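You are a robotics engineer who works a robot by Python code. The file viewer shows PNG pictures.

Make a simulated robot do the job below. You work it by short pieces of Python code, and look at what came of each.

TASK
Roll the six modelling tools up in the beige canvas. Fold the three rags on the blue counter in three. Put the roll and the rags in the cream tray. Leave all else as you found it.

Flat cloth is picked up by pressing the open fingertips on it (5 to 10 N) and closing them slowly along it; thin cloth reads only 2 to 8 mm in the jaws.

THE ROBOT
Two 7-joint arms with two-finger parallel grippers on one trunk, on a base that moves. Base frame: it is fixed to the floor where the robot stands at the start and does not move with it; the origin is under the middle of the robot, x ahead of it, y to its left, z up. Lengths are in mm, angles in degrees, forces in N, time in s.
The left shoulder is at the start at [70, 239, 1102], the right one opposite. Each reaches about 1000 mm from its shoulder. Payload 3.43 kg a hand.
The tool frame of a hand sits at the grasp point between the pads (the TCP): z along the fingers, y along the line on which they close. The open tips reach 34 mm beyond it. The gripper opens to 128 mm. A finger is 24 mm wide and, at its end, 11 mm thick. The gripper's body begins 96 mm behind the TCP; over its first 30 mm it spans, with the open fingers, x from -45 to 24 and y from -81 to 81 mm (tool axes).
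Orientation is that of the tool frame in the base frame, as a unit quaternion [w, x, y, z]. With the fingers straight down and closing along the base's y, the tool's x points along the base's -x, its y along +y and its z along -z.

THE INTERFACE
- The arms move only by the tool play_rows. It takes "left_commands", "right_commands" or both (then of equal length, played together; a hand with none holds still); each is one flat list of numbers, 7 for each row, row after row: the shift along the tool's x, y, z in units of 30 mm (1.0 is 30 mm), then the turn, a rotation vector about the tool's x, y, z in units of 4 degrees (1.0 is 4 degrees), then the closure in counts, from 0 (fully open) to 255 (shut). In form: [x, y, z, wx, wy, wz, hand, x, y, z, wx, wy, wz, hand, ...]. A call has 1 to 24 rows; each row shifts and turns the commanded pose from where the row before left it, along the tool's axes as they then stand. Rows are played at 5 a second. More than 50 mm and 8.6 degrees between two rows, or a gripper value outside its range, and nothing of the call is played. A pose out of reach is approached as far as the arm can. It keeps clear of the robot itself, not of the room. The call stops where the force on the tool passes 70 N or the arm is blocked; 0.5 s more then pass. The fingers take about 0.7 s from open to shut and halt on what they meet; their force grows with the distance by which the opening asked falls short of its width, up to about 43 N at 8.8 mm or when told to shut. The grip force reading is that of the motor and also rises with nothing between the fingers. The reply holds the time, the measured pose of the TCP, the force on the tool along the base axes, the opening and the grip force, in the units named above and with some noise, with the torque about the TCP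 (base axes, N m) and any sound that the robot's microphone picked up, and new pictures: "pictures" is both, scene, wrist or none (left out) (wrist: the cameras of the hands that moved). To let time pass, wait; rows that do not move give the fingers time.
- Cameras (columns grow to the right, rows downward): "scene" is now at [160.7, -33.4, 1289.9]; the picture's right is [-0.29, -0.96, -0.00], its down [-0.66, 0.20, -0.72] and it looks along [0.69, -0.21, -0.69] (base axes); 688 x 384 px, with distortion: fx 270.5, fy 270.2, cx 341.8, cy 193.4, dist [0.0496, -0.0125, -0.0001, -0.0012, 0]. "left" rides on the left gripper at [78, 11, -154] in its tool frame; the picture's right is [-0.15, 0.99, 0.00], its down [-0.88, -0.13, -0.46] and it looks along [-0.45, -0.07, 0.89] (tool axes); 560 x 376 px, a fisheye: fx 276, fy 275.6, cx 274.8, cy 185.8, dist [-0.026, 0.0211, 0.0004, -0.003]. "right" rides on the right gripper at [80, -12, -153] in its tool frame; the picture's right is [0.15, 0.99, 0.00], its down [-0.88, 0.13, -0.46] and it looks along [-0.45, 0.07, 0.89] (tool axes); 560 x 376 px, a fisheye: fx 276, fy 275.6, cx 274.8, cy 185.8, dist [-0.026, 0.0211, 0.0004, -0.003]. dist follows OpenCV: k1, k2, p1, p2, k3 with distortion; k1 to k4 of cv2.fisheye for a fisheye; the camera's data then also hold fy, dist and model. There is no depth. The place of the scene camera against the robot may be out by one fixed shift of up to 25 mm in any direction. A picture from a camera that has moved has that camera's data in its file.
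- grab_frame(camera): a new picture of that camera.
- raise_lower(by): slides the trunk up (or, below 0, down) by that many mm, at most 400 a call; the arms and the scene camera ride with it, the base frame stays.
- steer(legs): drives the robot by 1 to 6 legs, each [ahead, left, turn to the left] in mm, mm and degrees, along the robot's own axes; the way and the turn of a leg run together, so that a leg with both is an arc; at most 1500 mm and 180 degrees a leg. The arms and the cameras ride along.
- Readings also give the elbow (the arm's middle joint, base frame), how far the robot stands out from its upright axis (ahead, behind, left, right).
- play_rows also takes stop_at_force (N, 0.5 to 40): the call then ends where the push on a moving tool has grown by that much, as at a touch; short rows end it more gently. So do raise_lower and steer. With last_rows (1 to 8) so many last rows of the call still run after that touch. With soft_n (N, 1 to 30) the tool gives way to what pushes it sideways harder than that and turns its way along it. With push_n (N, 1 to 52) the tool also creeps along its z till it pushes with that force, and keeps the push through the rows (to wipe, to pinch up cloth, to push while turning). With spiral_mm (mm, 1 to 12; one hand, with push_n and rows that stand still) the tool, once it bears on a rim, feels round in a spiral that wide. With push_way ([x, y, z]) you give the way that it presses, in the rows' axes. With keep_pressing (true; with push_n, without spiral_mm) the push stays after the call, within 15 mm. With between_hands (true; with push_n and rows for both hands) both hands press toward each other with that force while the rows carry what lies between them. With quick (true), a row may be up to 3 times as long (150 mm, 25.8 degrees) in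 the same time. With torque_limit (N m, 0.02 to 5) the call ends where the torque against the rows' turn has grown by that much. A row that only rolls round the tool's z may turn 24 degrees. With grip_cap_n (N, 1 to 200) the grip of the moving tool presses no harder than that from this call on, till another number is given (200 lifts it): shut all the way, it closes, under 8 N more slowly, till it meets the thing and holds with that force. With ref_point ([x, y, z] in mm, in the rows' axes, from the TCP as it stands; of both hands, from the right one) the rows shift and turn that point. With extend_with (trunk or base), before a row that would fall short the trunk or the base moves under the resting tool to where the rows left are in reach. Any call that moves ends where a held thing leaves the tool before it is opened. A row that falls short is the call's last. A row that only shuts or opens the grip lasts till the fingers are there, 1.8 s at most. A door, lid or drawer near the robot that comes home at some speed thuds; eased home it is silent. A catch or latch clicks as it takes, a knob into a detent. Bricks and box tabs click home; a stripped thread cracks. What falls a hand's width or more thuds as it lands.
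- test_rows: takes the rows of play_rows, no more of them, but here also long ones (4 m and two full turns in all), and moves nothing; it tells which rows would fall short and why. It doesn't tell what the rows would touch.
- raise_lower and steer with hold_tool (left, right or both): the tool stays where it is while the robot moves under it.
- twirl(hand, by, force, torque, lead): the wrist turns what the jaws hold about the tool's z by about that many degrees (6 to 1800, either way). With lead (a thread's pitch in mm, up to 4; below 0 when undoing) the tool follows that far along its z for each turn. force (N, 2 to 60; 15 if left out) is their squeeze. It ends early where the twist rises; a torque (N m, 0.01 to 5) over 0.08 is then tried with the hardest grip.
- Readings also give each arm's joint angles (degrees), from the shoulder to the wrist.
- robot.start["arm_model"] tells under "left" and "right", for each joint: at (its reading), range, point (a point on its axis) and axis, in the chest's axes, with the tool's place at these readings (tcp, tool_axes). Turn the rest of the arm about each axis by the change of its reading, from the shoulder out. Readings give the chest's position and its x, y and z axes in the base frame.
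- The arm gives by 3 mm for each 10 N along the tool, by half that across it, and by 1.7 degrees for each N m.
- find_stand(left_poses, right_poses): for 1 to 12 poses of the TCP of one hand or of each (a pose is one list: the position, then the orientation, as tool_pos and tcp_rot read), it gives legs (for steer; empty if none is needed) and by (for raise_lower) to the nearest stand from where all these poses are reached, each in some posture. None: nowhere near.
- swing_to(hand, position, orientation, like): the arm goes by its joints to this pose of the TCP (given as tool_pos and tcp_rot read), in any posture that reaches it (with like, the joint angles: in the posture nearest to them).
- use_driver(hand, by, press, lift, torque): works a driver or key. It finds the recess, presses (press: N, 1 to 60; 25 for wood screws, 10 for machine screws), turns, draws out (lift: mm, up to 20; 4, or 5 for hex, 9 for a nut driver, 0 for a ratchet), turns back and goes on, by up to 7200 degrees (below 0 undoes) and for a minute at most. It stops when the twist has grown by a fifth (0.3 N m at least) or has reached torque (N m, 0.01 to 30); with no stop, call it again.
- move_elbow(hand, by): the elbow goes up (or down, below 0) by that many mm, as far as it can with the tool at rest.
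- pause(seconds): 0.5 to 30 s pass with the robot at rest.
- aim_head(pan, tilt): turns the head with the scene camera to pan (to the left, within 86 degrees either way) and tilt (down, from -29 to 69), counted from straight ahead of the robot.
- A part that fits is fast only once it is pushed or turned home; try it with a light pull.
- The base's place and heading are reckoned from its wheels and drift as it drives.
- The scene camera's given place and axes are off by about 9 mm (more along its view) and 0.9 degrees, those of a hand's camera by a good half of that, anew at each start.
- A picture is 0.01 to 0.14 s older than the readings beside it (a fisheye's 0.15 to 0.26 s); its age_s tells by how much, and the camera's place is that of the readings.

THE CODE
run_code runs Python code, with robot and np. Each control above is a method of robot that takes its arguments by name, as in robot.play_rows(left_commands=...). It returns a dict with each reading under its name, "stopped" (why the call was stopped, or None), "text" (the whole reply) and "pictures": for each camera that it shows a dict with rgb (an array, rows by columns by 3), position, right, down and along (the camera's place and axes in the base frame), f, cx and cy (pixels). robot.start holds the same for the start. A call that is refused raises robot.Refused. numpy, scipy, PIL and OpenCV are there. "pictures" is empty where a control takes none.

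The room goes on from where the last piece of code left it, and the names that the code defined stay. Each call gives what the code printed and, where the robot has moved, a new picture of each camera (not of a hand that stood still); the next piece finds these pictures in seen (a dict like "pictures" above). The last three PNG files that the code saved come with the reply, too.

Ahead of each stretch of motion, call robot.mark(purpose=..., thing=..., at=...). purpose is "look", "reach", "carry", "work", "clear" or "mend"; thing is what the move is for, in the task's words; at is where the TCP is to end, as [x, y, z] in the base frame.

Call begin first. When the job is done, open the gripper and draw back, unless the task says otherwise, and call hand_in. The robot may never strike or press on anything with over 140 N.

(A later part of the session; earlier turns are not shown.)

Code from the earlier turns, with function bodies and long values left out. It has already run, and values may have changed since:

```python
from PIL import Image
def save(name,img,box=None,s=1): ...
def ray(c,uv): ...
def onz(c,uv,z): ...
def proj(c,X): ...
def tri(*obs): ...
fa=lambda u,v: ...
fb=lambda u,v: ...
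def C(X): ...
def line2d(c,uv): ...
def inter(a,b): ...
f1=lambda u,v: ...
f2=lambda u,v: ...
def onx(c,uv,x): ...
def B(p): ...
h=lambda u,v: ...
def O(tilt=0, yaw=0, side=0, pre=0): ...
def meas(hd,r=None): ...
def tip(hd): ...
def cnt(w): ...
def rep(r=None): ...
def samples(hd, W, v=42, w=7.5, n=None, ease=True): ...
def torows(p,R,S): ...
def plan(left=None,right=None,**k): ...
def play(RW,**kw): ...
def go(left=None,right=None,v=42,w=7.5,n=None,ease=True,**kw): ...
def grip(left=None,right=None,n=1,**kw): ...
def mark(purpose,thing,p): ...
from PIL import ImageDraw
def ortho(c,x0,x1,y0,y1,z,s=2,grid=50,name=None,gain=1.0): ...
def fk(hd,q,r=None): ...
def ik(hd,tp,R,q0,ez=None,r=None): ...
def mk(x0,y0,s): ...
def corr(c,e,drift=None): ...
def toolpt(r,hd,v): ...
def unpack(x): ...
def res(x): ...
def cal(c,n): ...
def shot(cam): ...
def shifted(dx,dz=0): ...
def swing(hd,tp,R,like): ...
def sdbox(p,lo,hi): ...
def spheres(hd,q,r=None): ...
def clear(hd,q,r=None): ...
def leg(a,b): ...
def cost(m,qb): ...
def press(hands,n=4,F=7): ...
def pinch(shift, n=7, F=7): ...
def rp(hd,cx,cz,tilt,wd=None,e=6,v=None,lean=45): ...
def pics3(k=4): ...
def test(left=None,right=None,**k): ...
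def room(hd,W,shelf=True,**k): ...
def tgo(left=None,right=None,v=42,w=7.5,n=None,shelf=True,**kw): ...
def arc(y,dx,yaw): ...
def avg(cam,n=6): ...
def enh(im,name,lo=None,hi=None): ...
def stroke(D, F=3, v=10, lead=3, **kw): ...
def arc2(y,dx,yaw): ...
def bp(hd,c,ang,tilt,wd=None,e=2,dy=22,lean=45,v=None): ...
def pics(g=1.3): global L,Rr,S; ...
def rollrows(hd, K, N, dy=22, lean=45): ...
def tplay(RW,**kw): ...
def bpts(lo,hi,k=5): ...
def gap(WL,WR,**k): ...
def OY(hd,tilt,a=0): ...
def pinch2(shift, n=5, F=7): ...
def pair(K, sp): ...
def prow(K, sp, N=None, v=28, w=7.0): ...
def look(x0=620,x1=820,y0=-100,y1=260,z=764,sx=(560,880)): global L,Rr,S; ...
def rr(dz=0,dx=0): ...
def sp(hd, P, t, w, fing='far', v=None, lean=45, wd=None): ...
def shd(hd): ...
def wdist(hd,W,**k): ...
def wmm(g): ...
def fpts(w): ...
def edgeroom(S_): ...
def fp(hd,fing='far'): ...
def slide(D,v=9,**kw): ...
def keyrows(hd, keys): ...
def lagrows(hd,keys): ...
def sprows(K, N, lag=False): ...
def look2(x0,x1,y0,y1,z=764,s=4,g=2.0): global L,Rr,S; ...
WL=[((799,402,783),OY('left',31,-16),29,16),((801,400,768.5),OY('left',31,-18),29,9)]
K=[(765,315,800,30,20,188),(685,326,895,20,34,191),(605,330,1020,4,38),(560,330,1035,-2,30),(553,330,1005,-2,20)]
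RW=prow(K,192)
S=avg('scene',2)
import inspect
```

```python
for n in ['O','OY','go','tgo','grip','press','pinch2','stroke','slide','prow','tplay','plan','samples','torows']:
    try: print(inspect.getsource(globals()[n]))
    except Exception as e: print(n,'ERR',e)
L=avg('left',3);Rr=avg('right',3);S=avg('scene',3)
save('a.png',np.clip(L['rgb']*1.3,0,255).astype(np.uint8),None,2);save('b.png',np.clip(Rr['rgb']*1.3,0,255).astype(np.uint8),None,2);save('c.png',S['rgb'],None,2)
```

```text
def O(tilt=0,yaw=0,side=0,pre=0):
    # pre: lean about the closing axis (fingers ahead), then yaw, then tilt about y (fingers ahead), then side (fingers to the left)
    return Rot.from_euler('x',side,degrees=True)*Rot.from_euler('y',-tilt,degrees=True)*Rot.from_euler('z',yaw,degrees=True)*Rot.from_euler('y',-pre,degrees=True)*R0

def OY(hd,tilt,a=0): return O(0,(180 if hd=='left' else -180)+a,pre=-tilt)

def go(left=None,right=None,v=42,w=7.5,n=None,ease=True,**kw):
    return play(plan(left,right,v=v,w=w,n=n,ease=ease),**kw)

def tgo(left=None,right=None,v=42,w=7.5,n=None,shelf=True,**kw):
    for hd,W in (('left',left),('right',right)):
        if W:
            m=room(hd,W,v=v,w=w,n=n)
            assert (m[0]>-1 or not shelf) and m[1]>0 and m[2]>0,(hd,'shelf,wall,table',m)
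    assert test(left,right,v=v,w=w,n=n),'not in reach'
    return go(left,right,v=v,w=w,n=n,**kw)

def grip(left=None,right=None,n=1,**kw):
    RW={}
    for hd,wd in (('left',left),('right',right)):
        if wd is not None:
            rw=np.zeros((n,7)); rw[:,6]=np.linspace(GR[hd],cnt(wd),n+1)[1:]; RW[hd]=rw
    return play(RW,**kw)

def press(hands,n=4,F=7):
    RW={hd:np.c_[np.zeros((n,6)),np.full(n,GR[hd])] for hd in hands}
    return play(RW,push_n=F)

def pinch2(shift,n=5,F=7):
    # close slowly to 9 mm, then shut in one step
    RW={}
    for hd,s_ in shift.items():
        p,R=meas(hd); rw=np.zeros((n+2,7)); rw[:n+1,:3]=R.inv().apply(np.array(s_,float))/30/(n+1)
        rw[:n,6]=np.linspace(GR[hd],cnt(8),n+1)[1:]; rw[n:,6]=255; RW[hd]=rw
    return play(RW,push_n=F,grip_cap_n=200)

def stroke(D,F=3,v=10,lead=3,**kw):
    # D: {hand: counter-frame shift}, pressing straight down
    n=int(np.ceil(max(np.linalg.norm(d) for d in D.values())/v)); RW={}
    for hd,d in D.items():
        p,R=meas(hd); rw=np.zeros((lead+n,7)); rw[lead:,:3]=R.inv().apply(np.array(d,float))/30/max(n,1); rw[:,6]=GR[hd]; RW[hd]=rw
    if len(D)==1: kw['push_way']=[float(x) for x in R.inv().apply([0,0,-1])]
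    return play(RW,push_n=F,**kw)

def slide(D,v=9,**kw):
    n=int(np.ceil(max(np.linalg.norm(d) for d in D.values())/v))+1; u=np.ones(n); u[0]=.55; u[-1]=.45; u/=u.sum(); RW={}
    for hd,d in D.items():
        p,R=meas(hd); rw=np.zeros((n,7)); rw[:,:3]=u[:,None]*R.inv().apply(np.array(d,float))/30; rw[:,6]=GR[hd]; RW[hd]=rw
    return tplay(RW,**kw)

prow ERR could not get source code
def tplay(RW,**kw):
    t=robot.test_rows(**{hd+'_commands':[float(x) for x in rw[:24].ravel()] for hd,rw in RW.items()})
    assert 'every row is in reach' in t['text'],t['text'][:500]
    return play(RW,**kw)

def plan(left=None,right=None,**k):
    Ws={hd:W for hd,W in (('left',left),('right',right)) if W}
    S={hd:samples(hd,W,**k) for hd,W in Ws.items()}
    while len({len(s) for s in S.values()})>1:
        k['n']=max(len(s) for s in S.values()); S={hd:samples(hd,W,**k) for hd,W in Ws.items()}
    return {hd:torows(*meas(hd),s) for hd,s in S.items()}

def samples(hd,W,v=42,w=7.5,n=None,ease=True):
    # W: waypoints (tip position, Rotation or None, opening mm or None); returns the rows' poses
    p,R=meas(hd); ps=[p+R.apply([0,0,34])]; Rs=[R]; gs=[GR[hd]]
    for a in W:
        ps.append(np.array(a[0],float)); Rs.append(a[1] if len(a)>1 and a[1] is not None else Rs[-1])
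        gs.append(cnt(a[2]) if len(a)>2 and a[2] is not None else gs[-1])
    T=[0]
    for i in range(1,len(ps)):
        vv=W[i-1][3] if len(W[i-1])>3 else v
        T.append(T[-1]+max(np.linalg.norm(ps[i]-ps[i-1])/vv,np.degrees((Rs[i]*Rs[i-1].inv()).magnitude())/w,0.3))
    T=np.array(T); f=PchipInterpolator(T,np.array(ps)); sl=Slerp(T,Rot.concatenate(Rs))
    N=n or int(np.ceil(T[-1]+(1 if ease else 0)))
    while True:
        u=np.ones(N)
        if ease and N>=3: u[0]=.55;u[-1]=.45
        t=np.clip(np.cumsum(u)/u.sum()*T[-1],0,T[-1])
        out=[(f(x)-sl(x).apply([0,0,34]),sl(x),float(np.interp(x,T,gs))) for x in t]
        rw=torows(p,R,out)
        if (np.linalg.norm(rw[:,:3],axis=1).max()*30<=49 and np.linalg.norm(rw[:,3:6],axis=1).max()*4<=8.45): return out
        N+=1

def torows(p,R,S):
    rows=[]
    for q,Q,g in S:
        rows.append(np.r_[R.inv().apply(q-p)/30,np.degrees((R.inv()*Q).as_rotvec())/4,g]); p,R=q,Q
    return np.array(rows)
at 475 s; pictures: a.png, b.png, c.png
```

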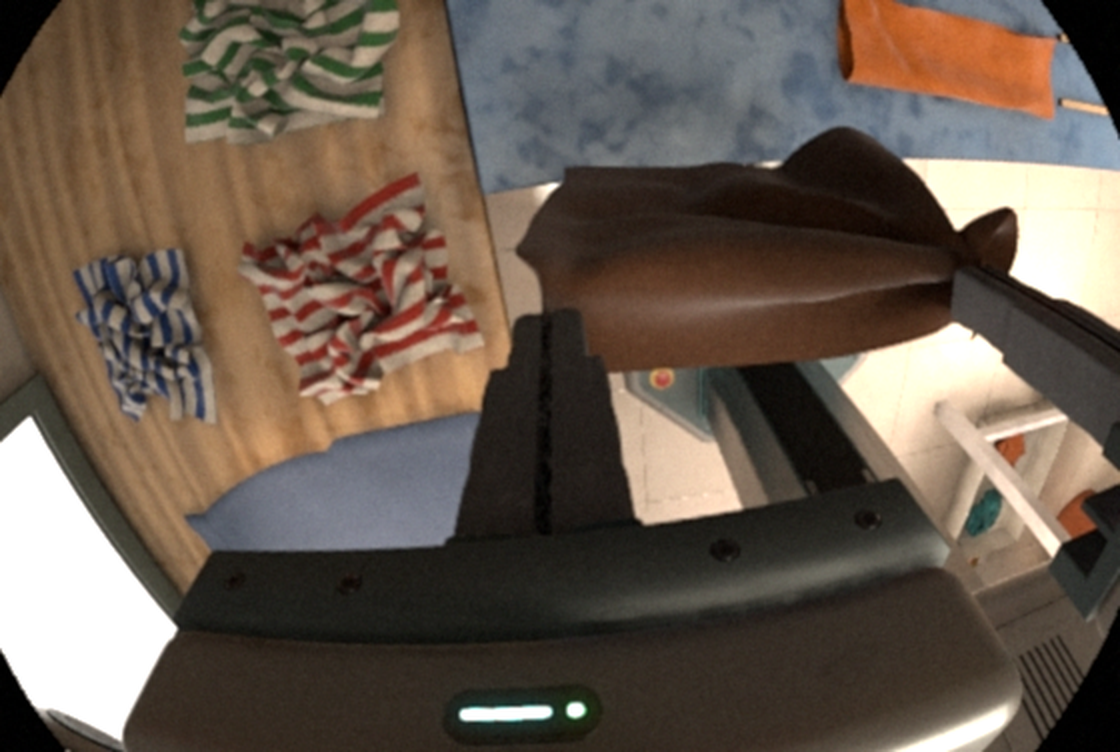

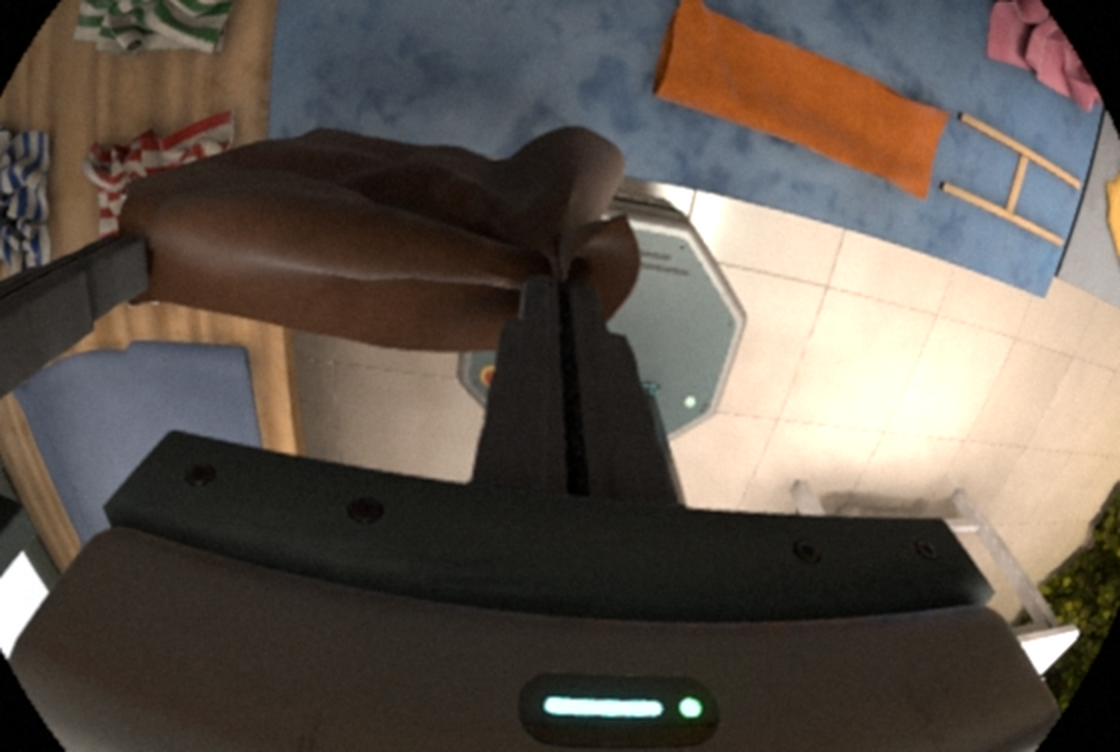

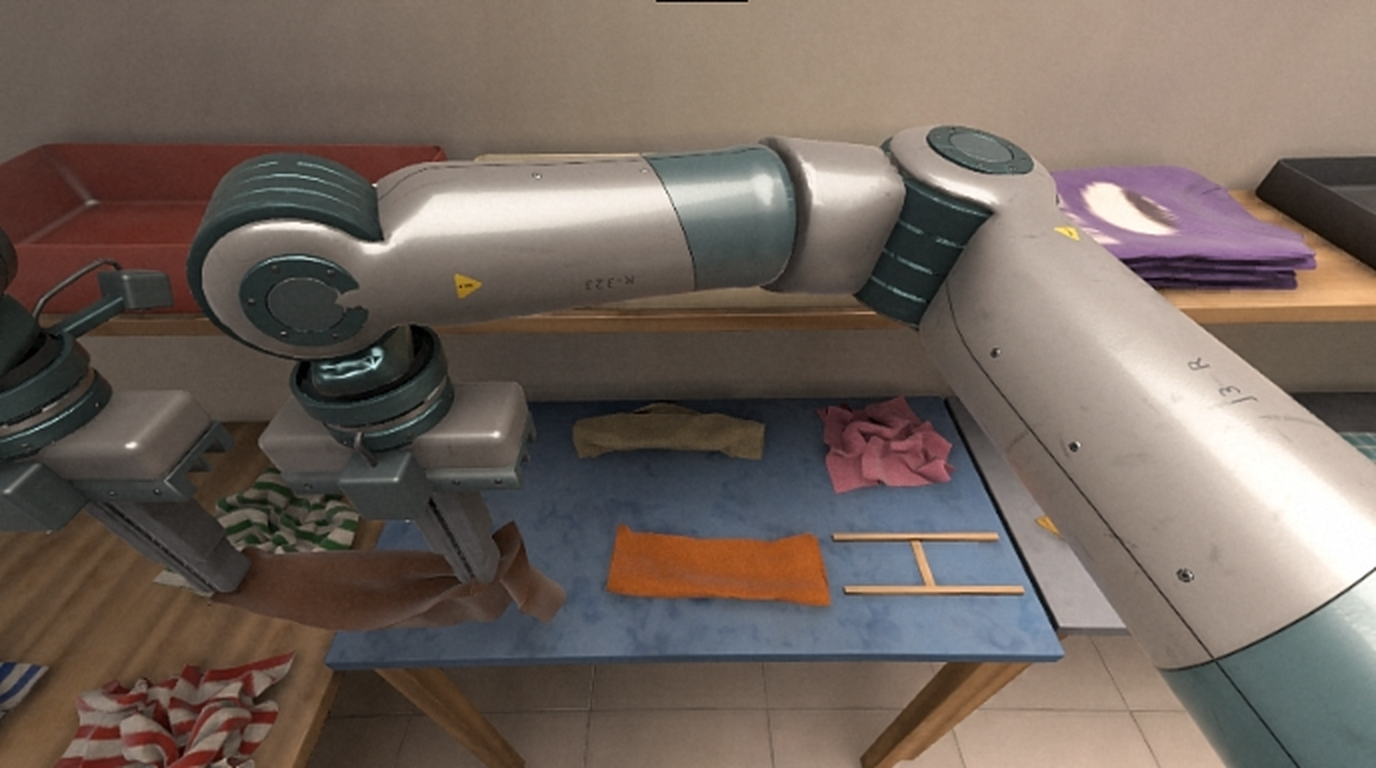

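```python
L=avg('left',6);Rr=avg('right',6);S=avg('scene',8)
def g_(c,g,gam=0.7): return (255*np.clip(c['rgb']/255*g,0,1)**gam).astype(np.uint8)
save('a.png',g_(L,1.5),(240,40,540,220),4.5);save('b.png',g_(Rr,1.5),(40,40,340,200),4.5);save('c.png',g_(S,1.3),(70,230,300,340),6)
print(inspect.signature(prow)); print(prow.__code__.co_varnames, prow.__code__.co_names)
```

```text
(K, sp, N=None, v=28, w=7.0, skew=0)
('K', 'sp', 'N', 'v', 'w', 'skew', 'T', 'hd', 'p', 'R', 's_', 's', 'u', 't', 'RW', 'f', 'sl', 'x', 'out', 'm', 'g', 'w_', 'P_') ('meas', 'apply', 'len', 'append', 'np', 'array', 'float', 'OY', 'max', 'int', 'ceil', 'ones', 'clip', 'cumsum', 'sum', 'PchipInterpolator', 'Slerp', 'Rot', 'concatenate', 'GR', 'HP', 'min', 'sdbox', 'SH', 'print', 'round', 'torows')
at 475 s; pictures: a.png, b.png, c.png
```

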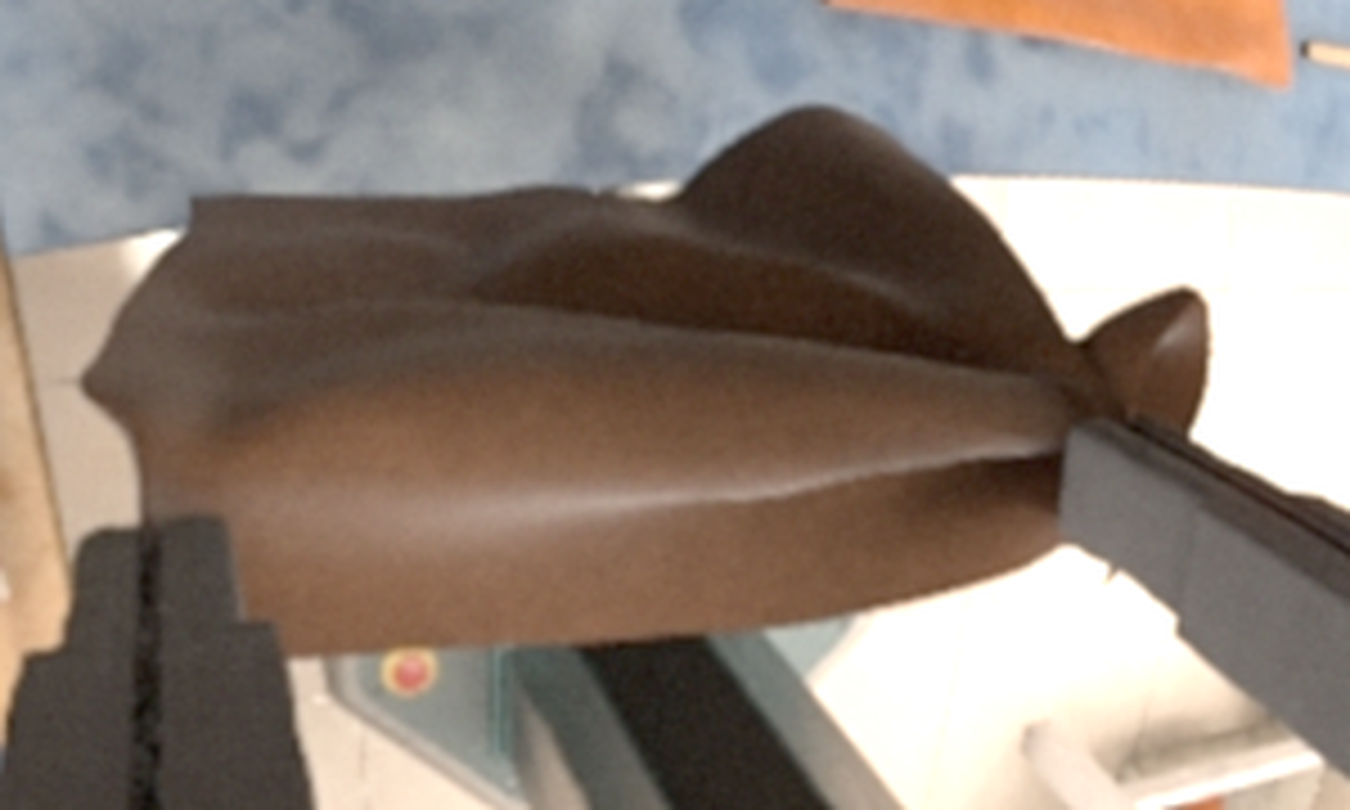

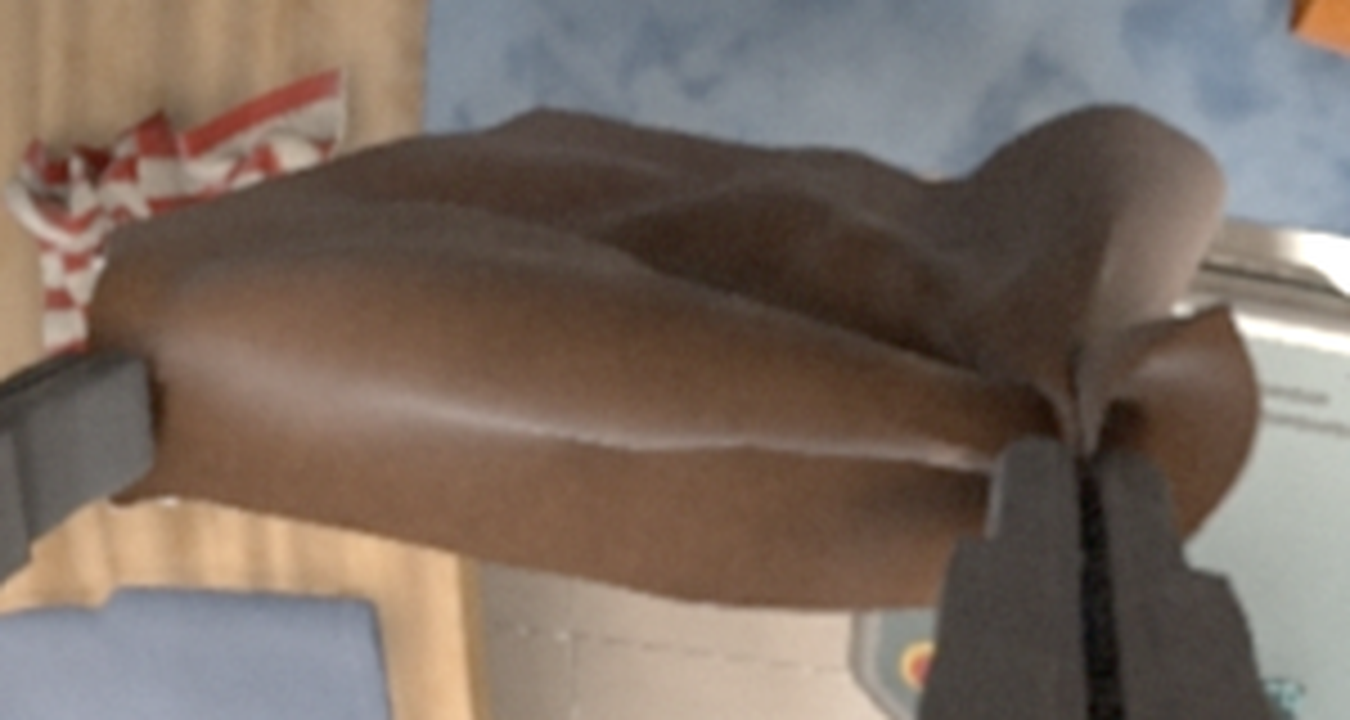

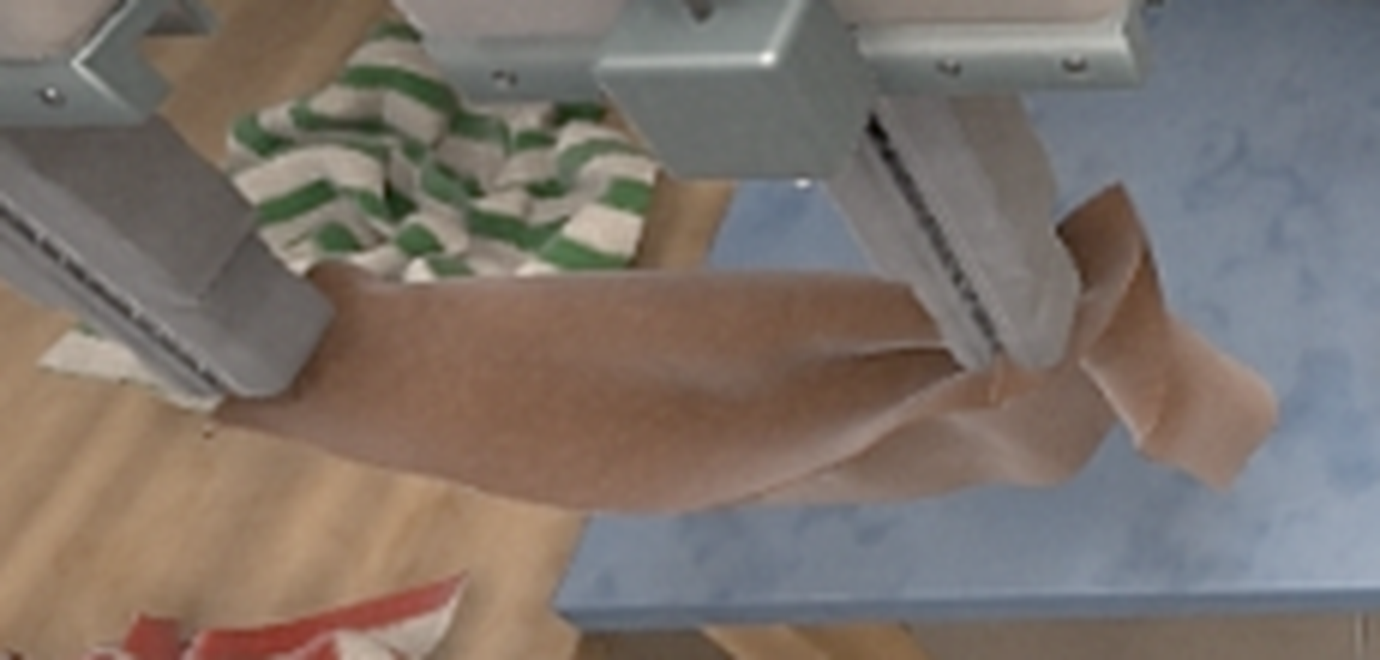

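```python
t0=tip('right')
mark('mend','brown rag',t0+[0,-26,0])
p,R=meas('right'); n=7
rw=np.zeros((n+2,7)); rw[2:,:3]=R.inv().apply([0,-26,0])/30/n; rw[:,6]=255
r=play({'right':rw},grip_cap_n=1.5,stop_at_force=7)
rep()
L=avg('left',3);Rr=avg('right',3);S=avg('scene',4)
save('a.png',g_(L,1.5),(240,40,560,240),4);save('b.png',g_(Rr,1.5),(40,40,360,240),4);save('c.png',g_(S,1.3),(70,230,330,384),5)
```

```text
t 478.1 stopped: None
  left tip [ 553.4  424.6 1002.2] z [-0.04 -0.   -1.  ] y [-0. -1.  0.] F [ 0.3 -4.5  0.3] open 2.0 gf 42.7 elb [ 405.  710. 1184.] q [79, 71, -62, 138, -77, 105, 68]
  right tip [ 553.4  211.2 1005.7] z [-0.03  0.   -1.  ] y [-0. -1. -0.] F [-0.   6.3  0.3] open 6.6 gf 5.1 elb [ 665. -109. 1230.] q [93, -3, -81, 110, -82, 96, 114]
  >> ["right joints allow a turn about the tool's z of: [60.0, -280.0]"]
at 479 s; pictures: scene, right, a.png, b.png, c.png
```

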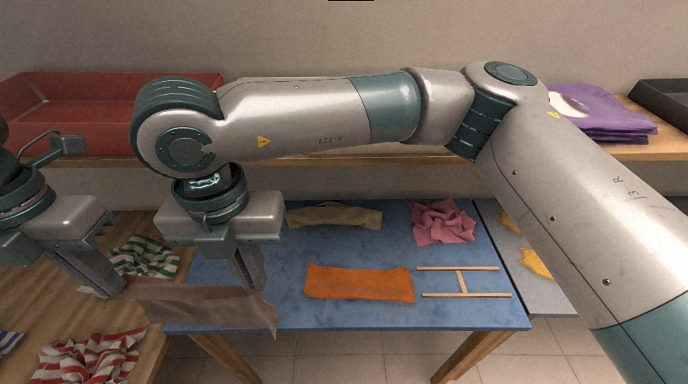

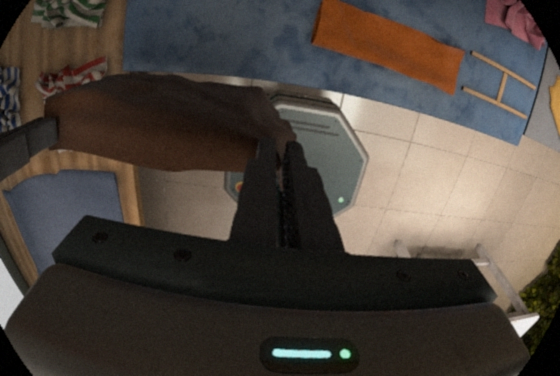

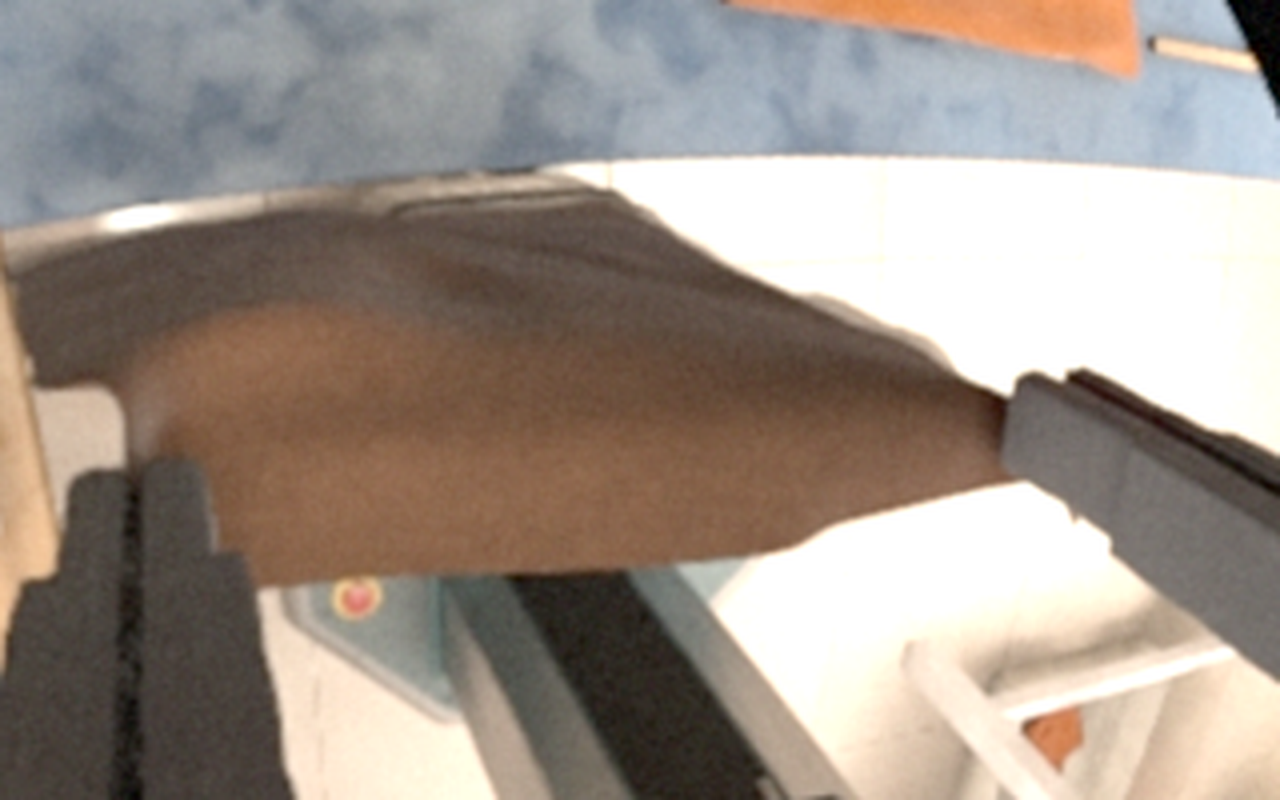

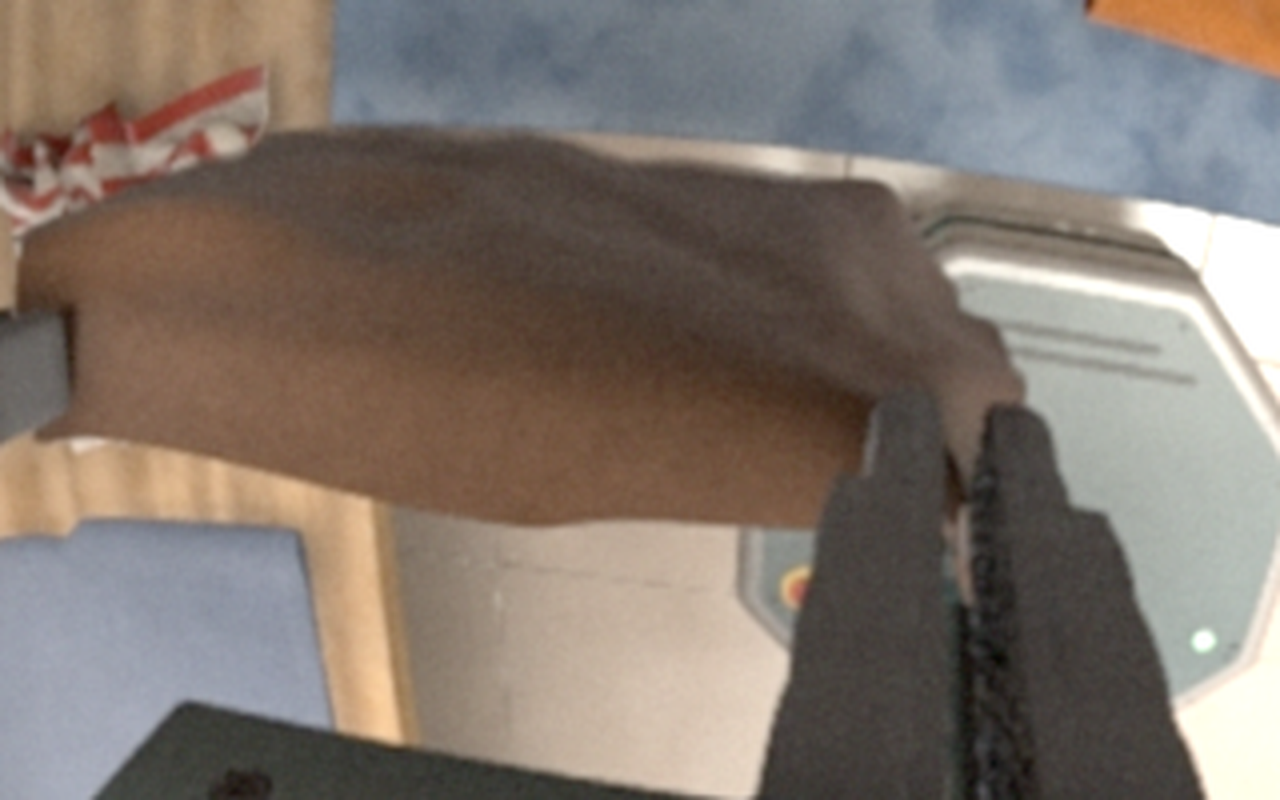

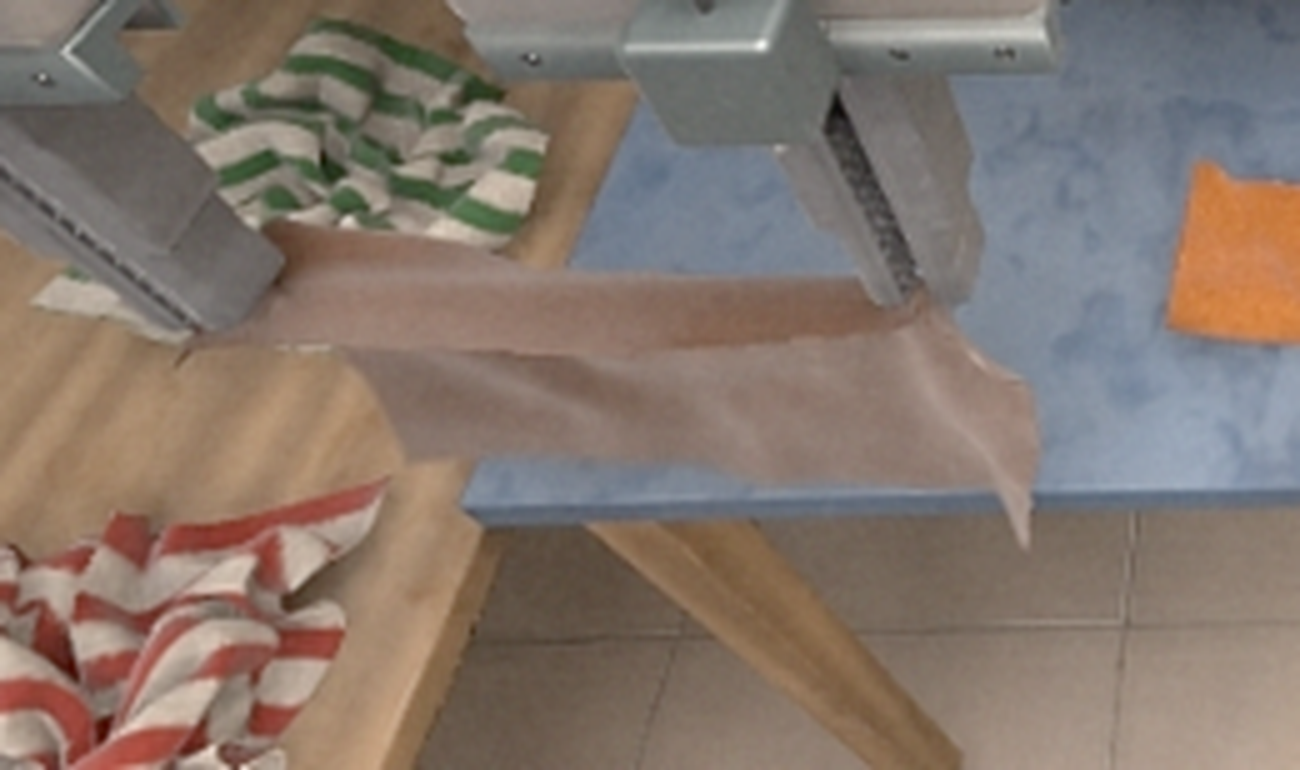

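```python
t0=tip('right')
mark('mend','brown rag',t0+[0,8,0])
p,R=meas('right')
rw=np.zeros((4,7)); rw[2:,:3]=R.inv().apply([0,9,0])/30/2; rw[:,6]=255
r=play({'right':rw},grip_cap_n=200)
rep()
L=avg('left',4);Rr=avg('right',4);S=avg('scene',6)
save('a.png',g_(L,1.5),(200,40,560,240),3.6);save('b.png',g_(Rr,1.5),(20,40,360,240),3.8);save('c.png',g_(S,1.3),(70,230,330,384),5)
```

```text
t 480.3 stopped: None
  left tip [ 553.4  425.  1002.1] z [-0.04 -0.   -1.  ] y [-0. -1.  0.] F [-0.5 -4.3 -0.6] open 2.0 gf 42.1 elb [ 405.  710. 1184.] q [79, 71, -62, 138, -77, 105, 68]
  right tip [ 553.   219.6 1006.1] z [-0.04  0.   -1.  ] y [-0. -1. -0.] F [-0.2  4.4  0.6] open 2.0 gf 42.7 elb [ 664. -102. 1230.] q [93, -4, -81, 109, -82, 96, 114]
  >> ["right joints allow a turn about the tool's z of: [60.0, -280.0]"]
at 481 s; pictures: scene, right, a.png, b.png, c.png
```

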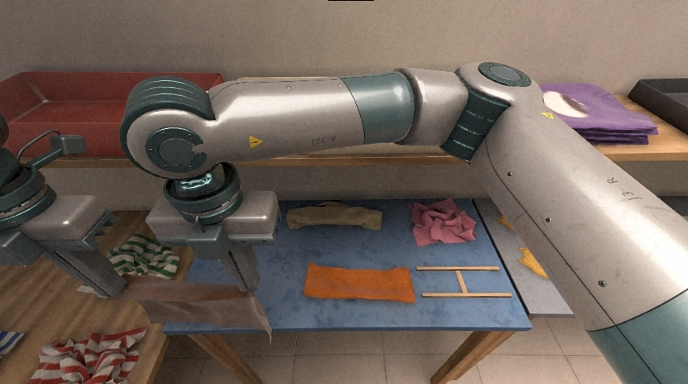

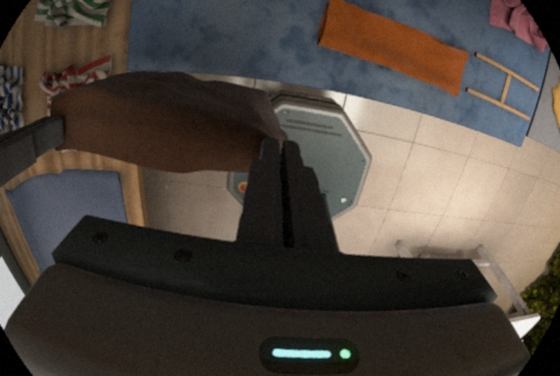

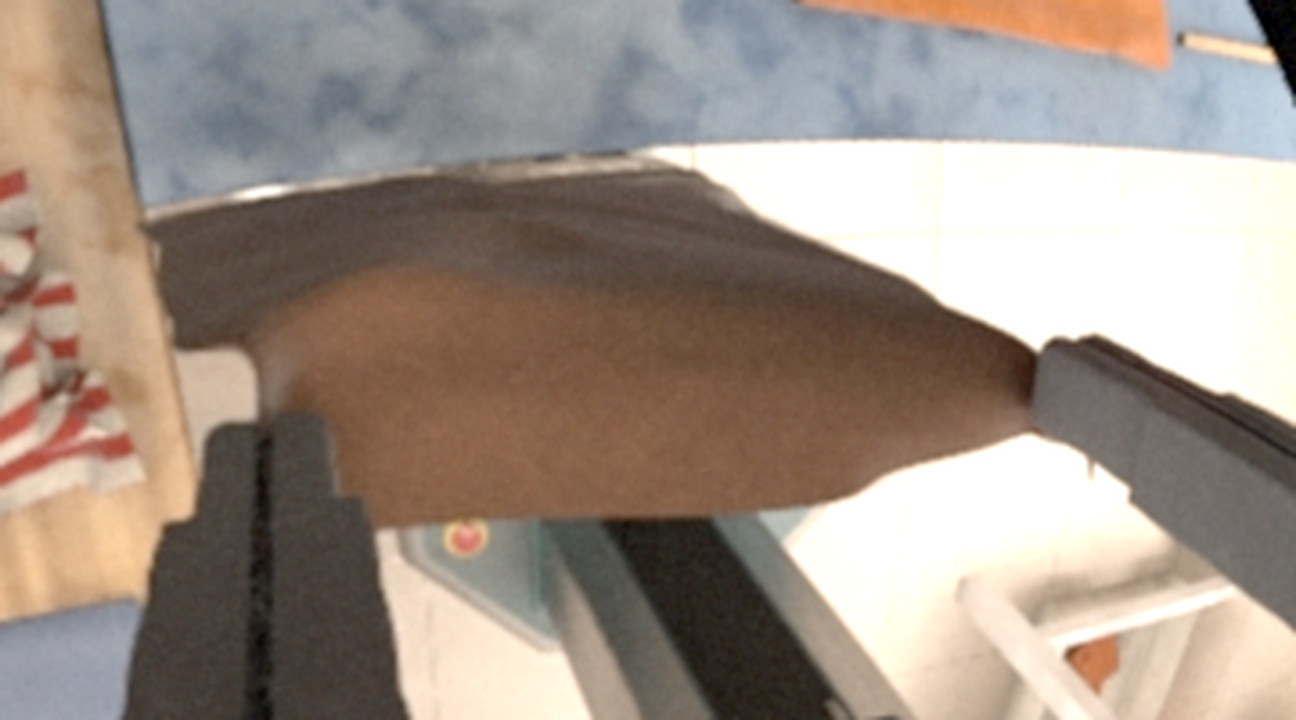

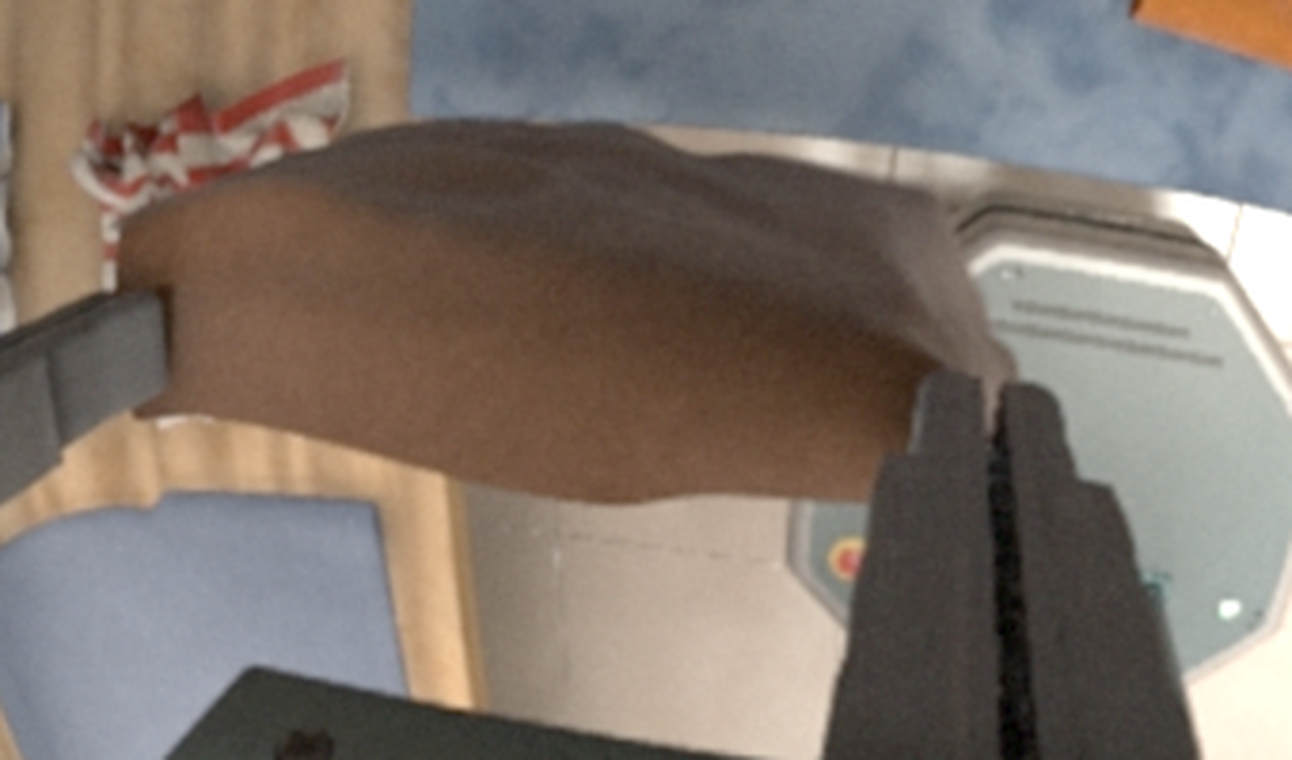

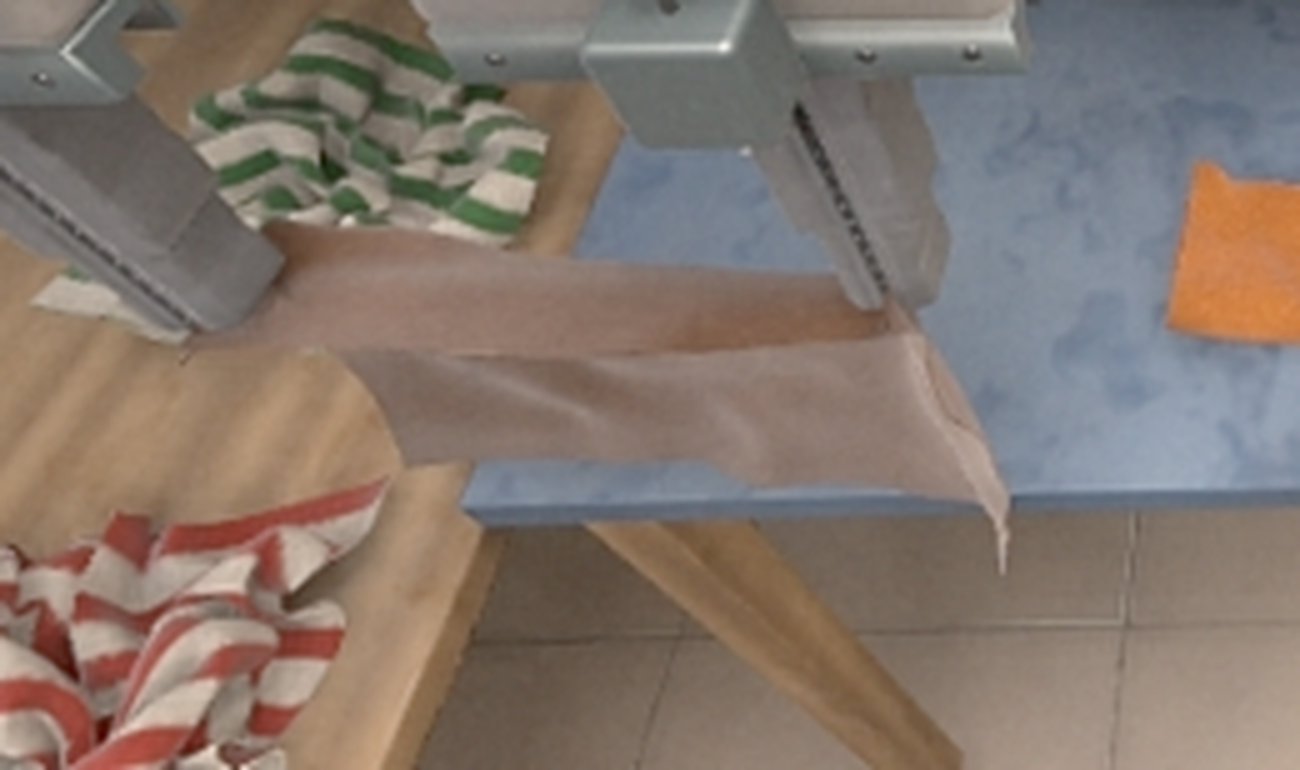

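```python
X,e=tri((S,(150.4,323)),(L,(240.3,102.5))); print(C(X),e)
for uv in [(150.4,323),(190,322),(225,327),(265,330),(270.6,344.6)]:
    print(uv,[C(onz(S,np.array(uv,float),z)).round(0) for z in (800,785,770)])
print(C(np.array(S['position'])))
```

```text
[573.9 473.5 809.9] [2.5, 2.5]
(150.4, 323) [array([576., 482., 800.]), array([582., 492., 785.]), array([587., 502., 770.])]
(190, 322) [array([576., 401., 800.]), array([581., 409., 785.]), array([587., 417., 770.])]
(225, 327) [array([564., 324., 800.]), array([569., 330., 785.]), array([574., 336., 770.])]
(265, 330) [array([556., 239., 800.]), array([561., 243., 785.]), array([566., 247., 770.])]
(270.6, 344.6) [array([529., 222., 800.]), array([533., 226., 785.]), array([537., 230., 770.])]
[ 355.7   75.7 1407.9]
at 481 s; pictures: none, as the robot has not moved
```

```python
def rays_on(cB,pts,cA,zs,box,s,name,g=1.5):
    im=Image.fromarray(g_(cB,g)).crop(box); im=im.resize((int(im.width*s),int(im.height*s)),Image.LANCZOS); d=ImageDraw.Draw(im)
    for uv in pts:
        P_=np.array([onz(cA,np.array(uv,float),z) for z in zs]); q=(proj(cB,P_)+.5-box[:2])*s
        d.line([tuple(x) for x in q],fill=(0,255,0))
        for x,z in zip(q,zs): d.ellipse([x[0]-2,x[1]-2,x[0]+2,x[1]+2],fill=(255,0,0)); d.text((x[0]+4,x[1]-4),str(z),fill=(255,255,0))
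    im.save(name)
pts=[(150.4,323),(190,322),(225,327),(263,330)]
rays_on(L,pts,S,[740,770,800,830,860],np.array((200,60,480,160)),4.8,'a.png'); rays_on(Rr,pts,S,[740,770,800,830,860],np.array((40,40,320,140)),4.8,'b.png')
```

```text
at 481 s; pictures: a.png, b.png
```

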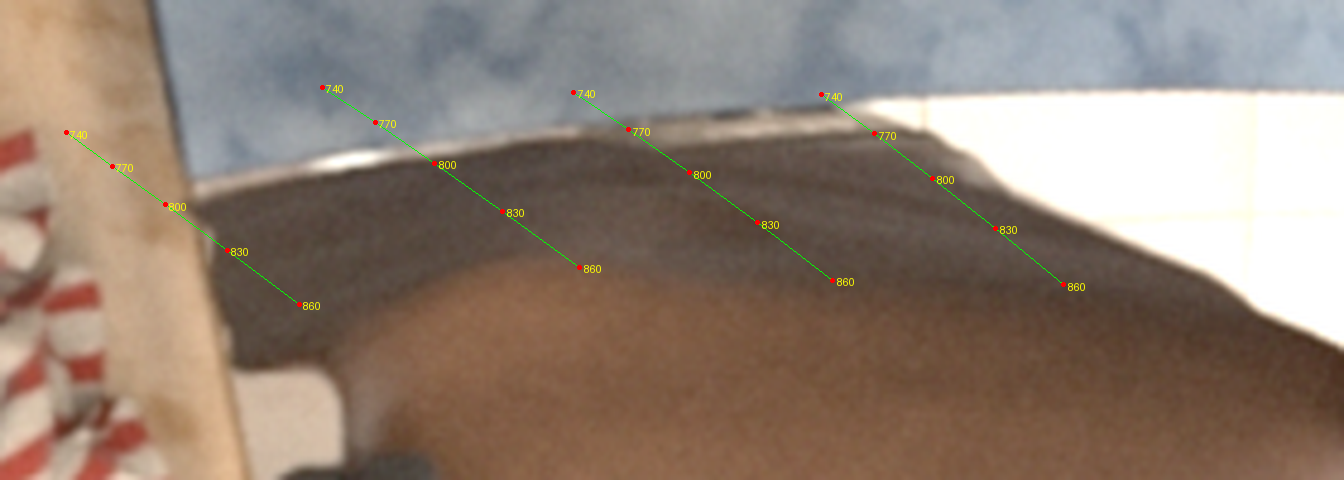

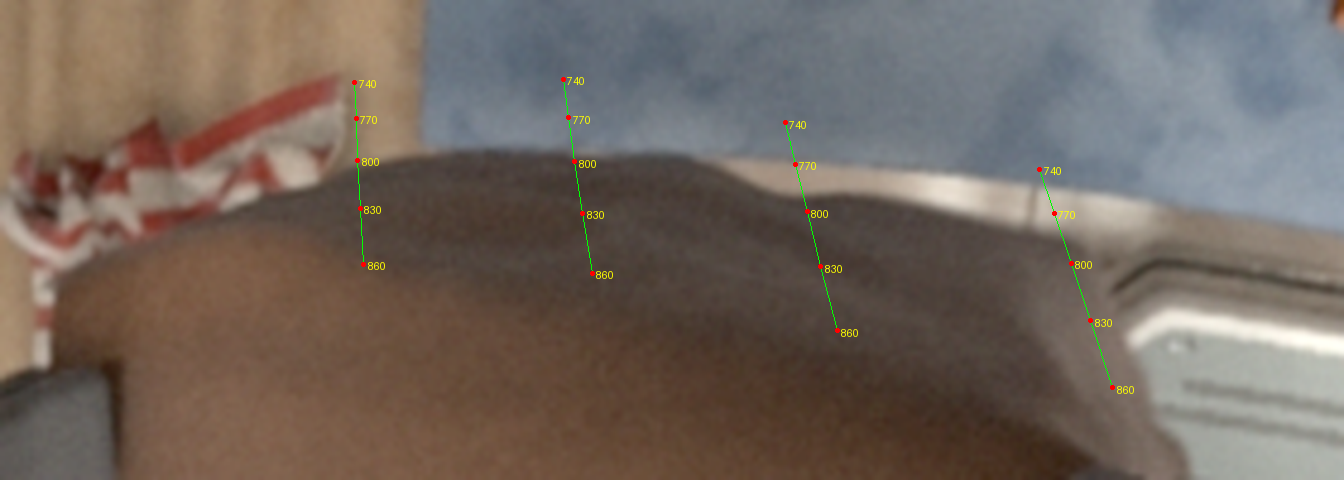

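```python
L=avg('left',10);Rr=avg('right',10);S=avg('scene',10)
save('a.png',g_(L,2.2,.8),(225,95,345,195),9);save('b.png',g_(Rr,2.2,.8),(20,75,140,175),9);save('c.png',g_(S,1.3,.9),(85,255,185,330),12)
for nm,c in (('L',L),('R',Rr),('S',S)):
    p,R=meas('left'); print(nm,proj(c,[B(p+R.apply([a,0,34])) for a in (12,-12)]).round(1))
```

```text
L [[273.3 156.6]
 [277.9 184.8]]
R [[ 54.1 118.6]
 [ 57.3 143.3]]
S [[119.5 282.3]
 [109.6 297.2]]
at 481 s; pictures: a.png, b.png, c.png
```

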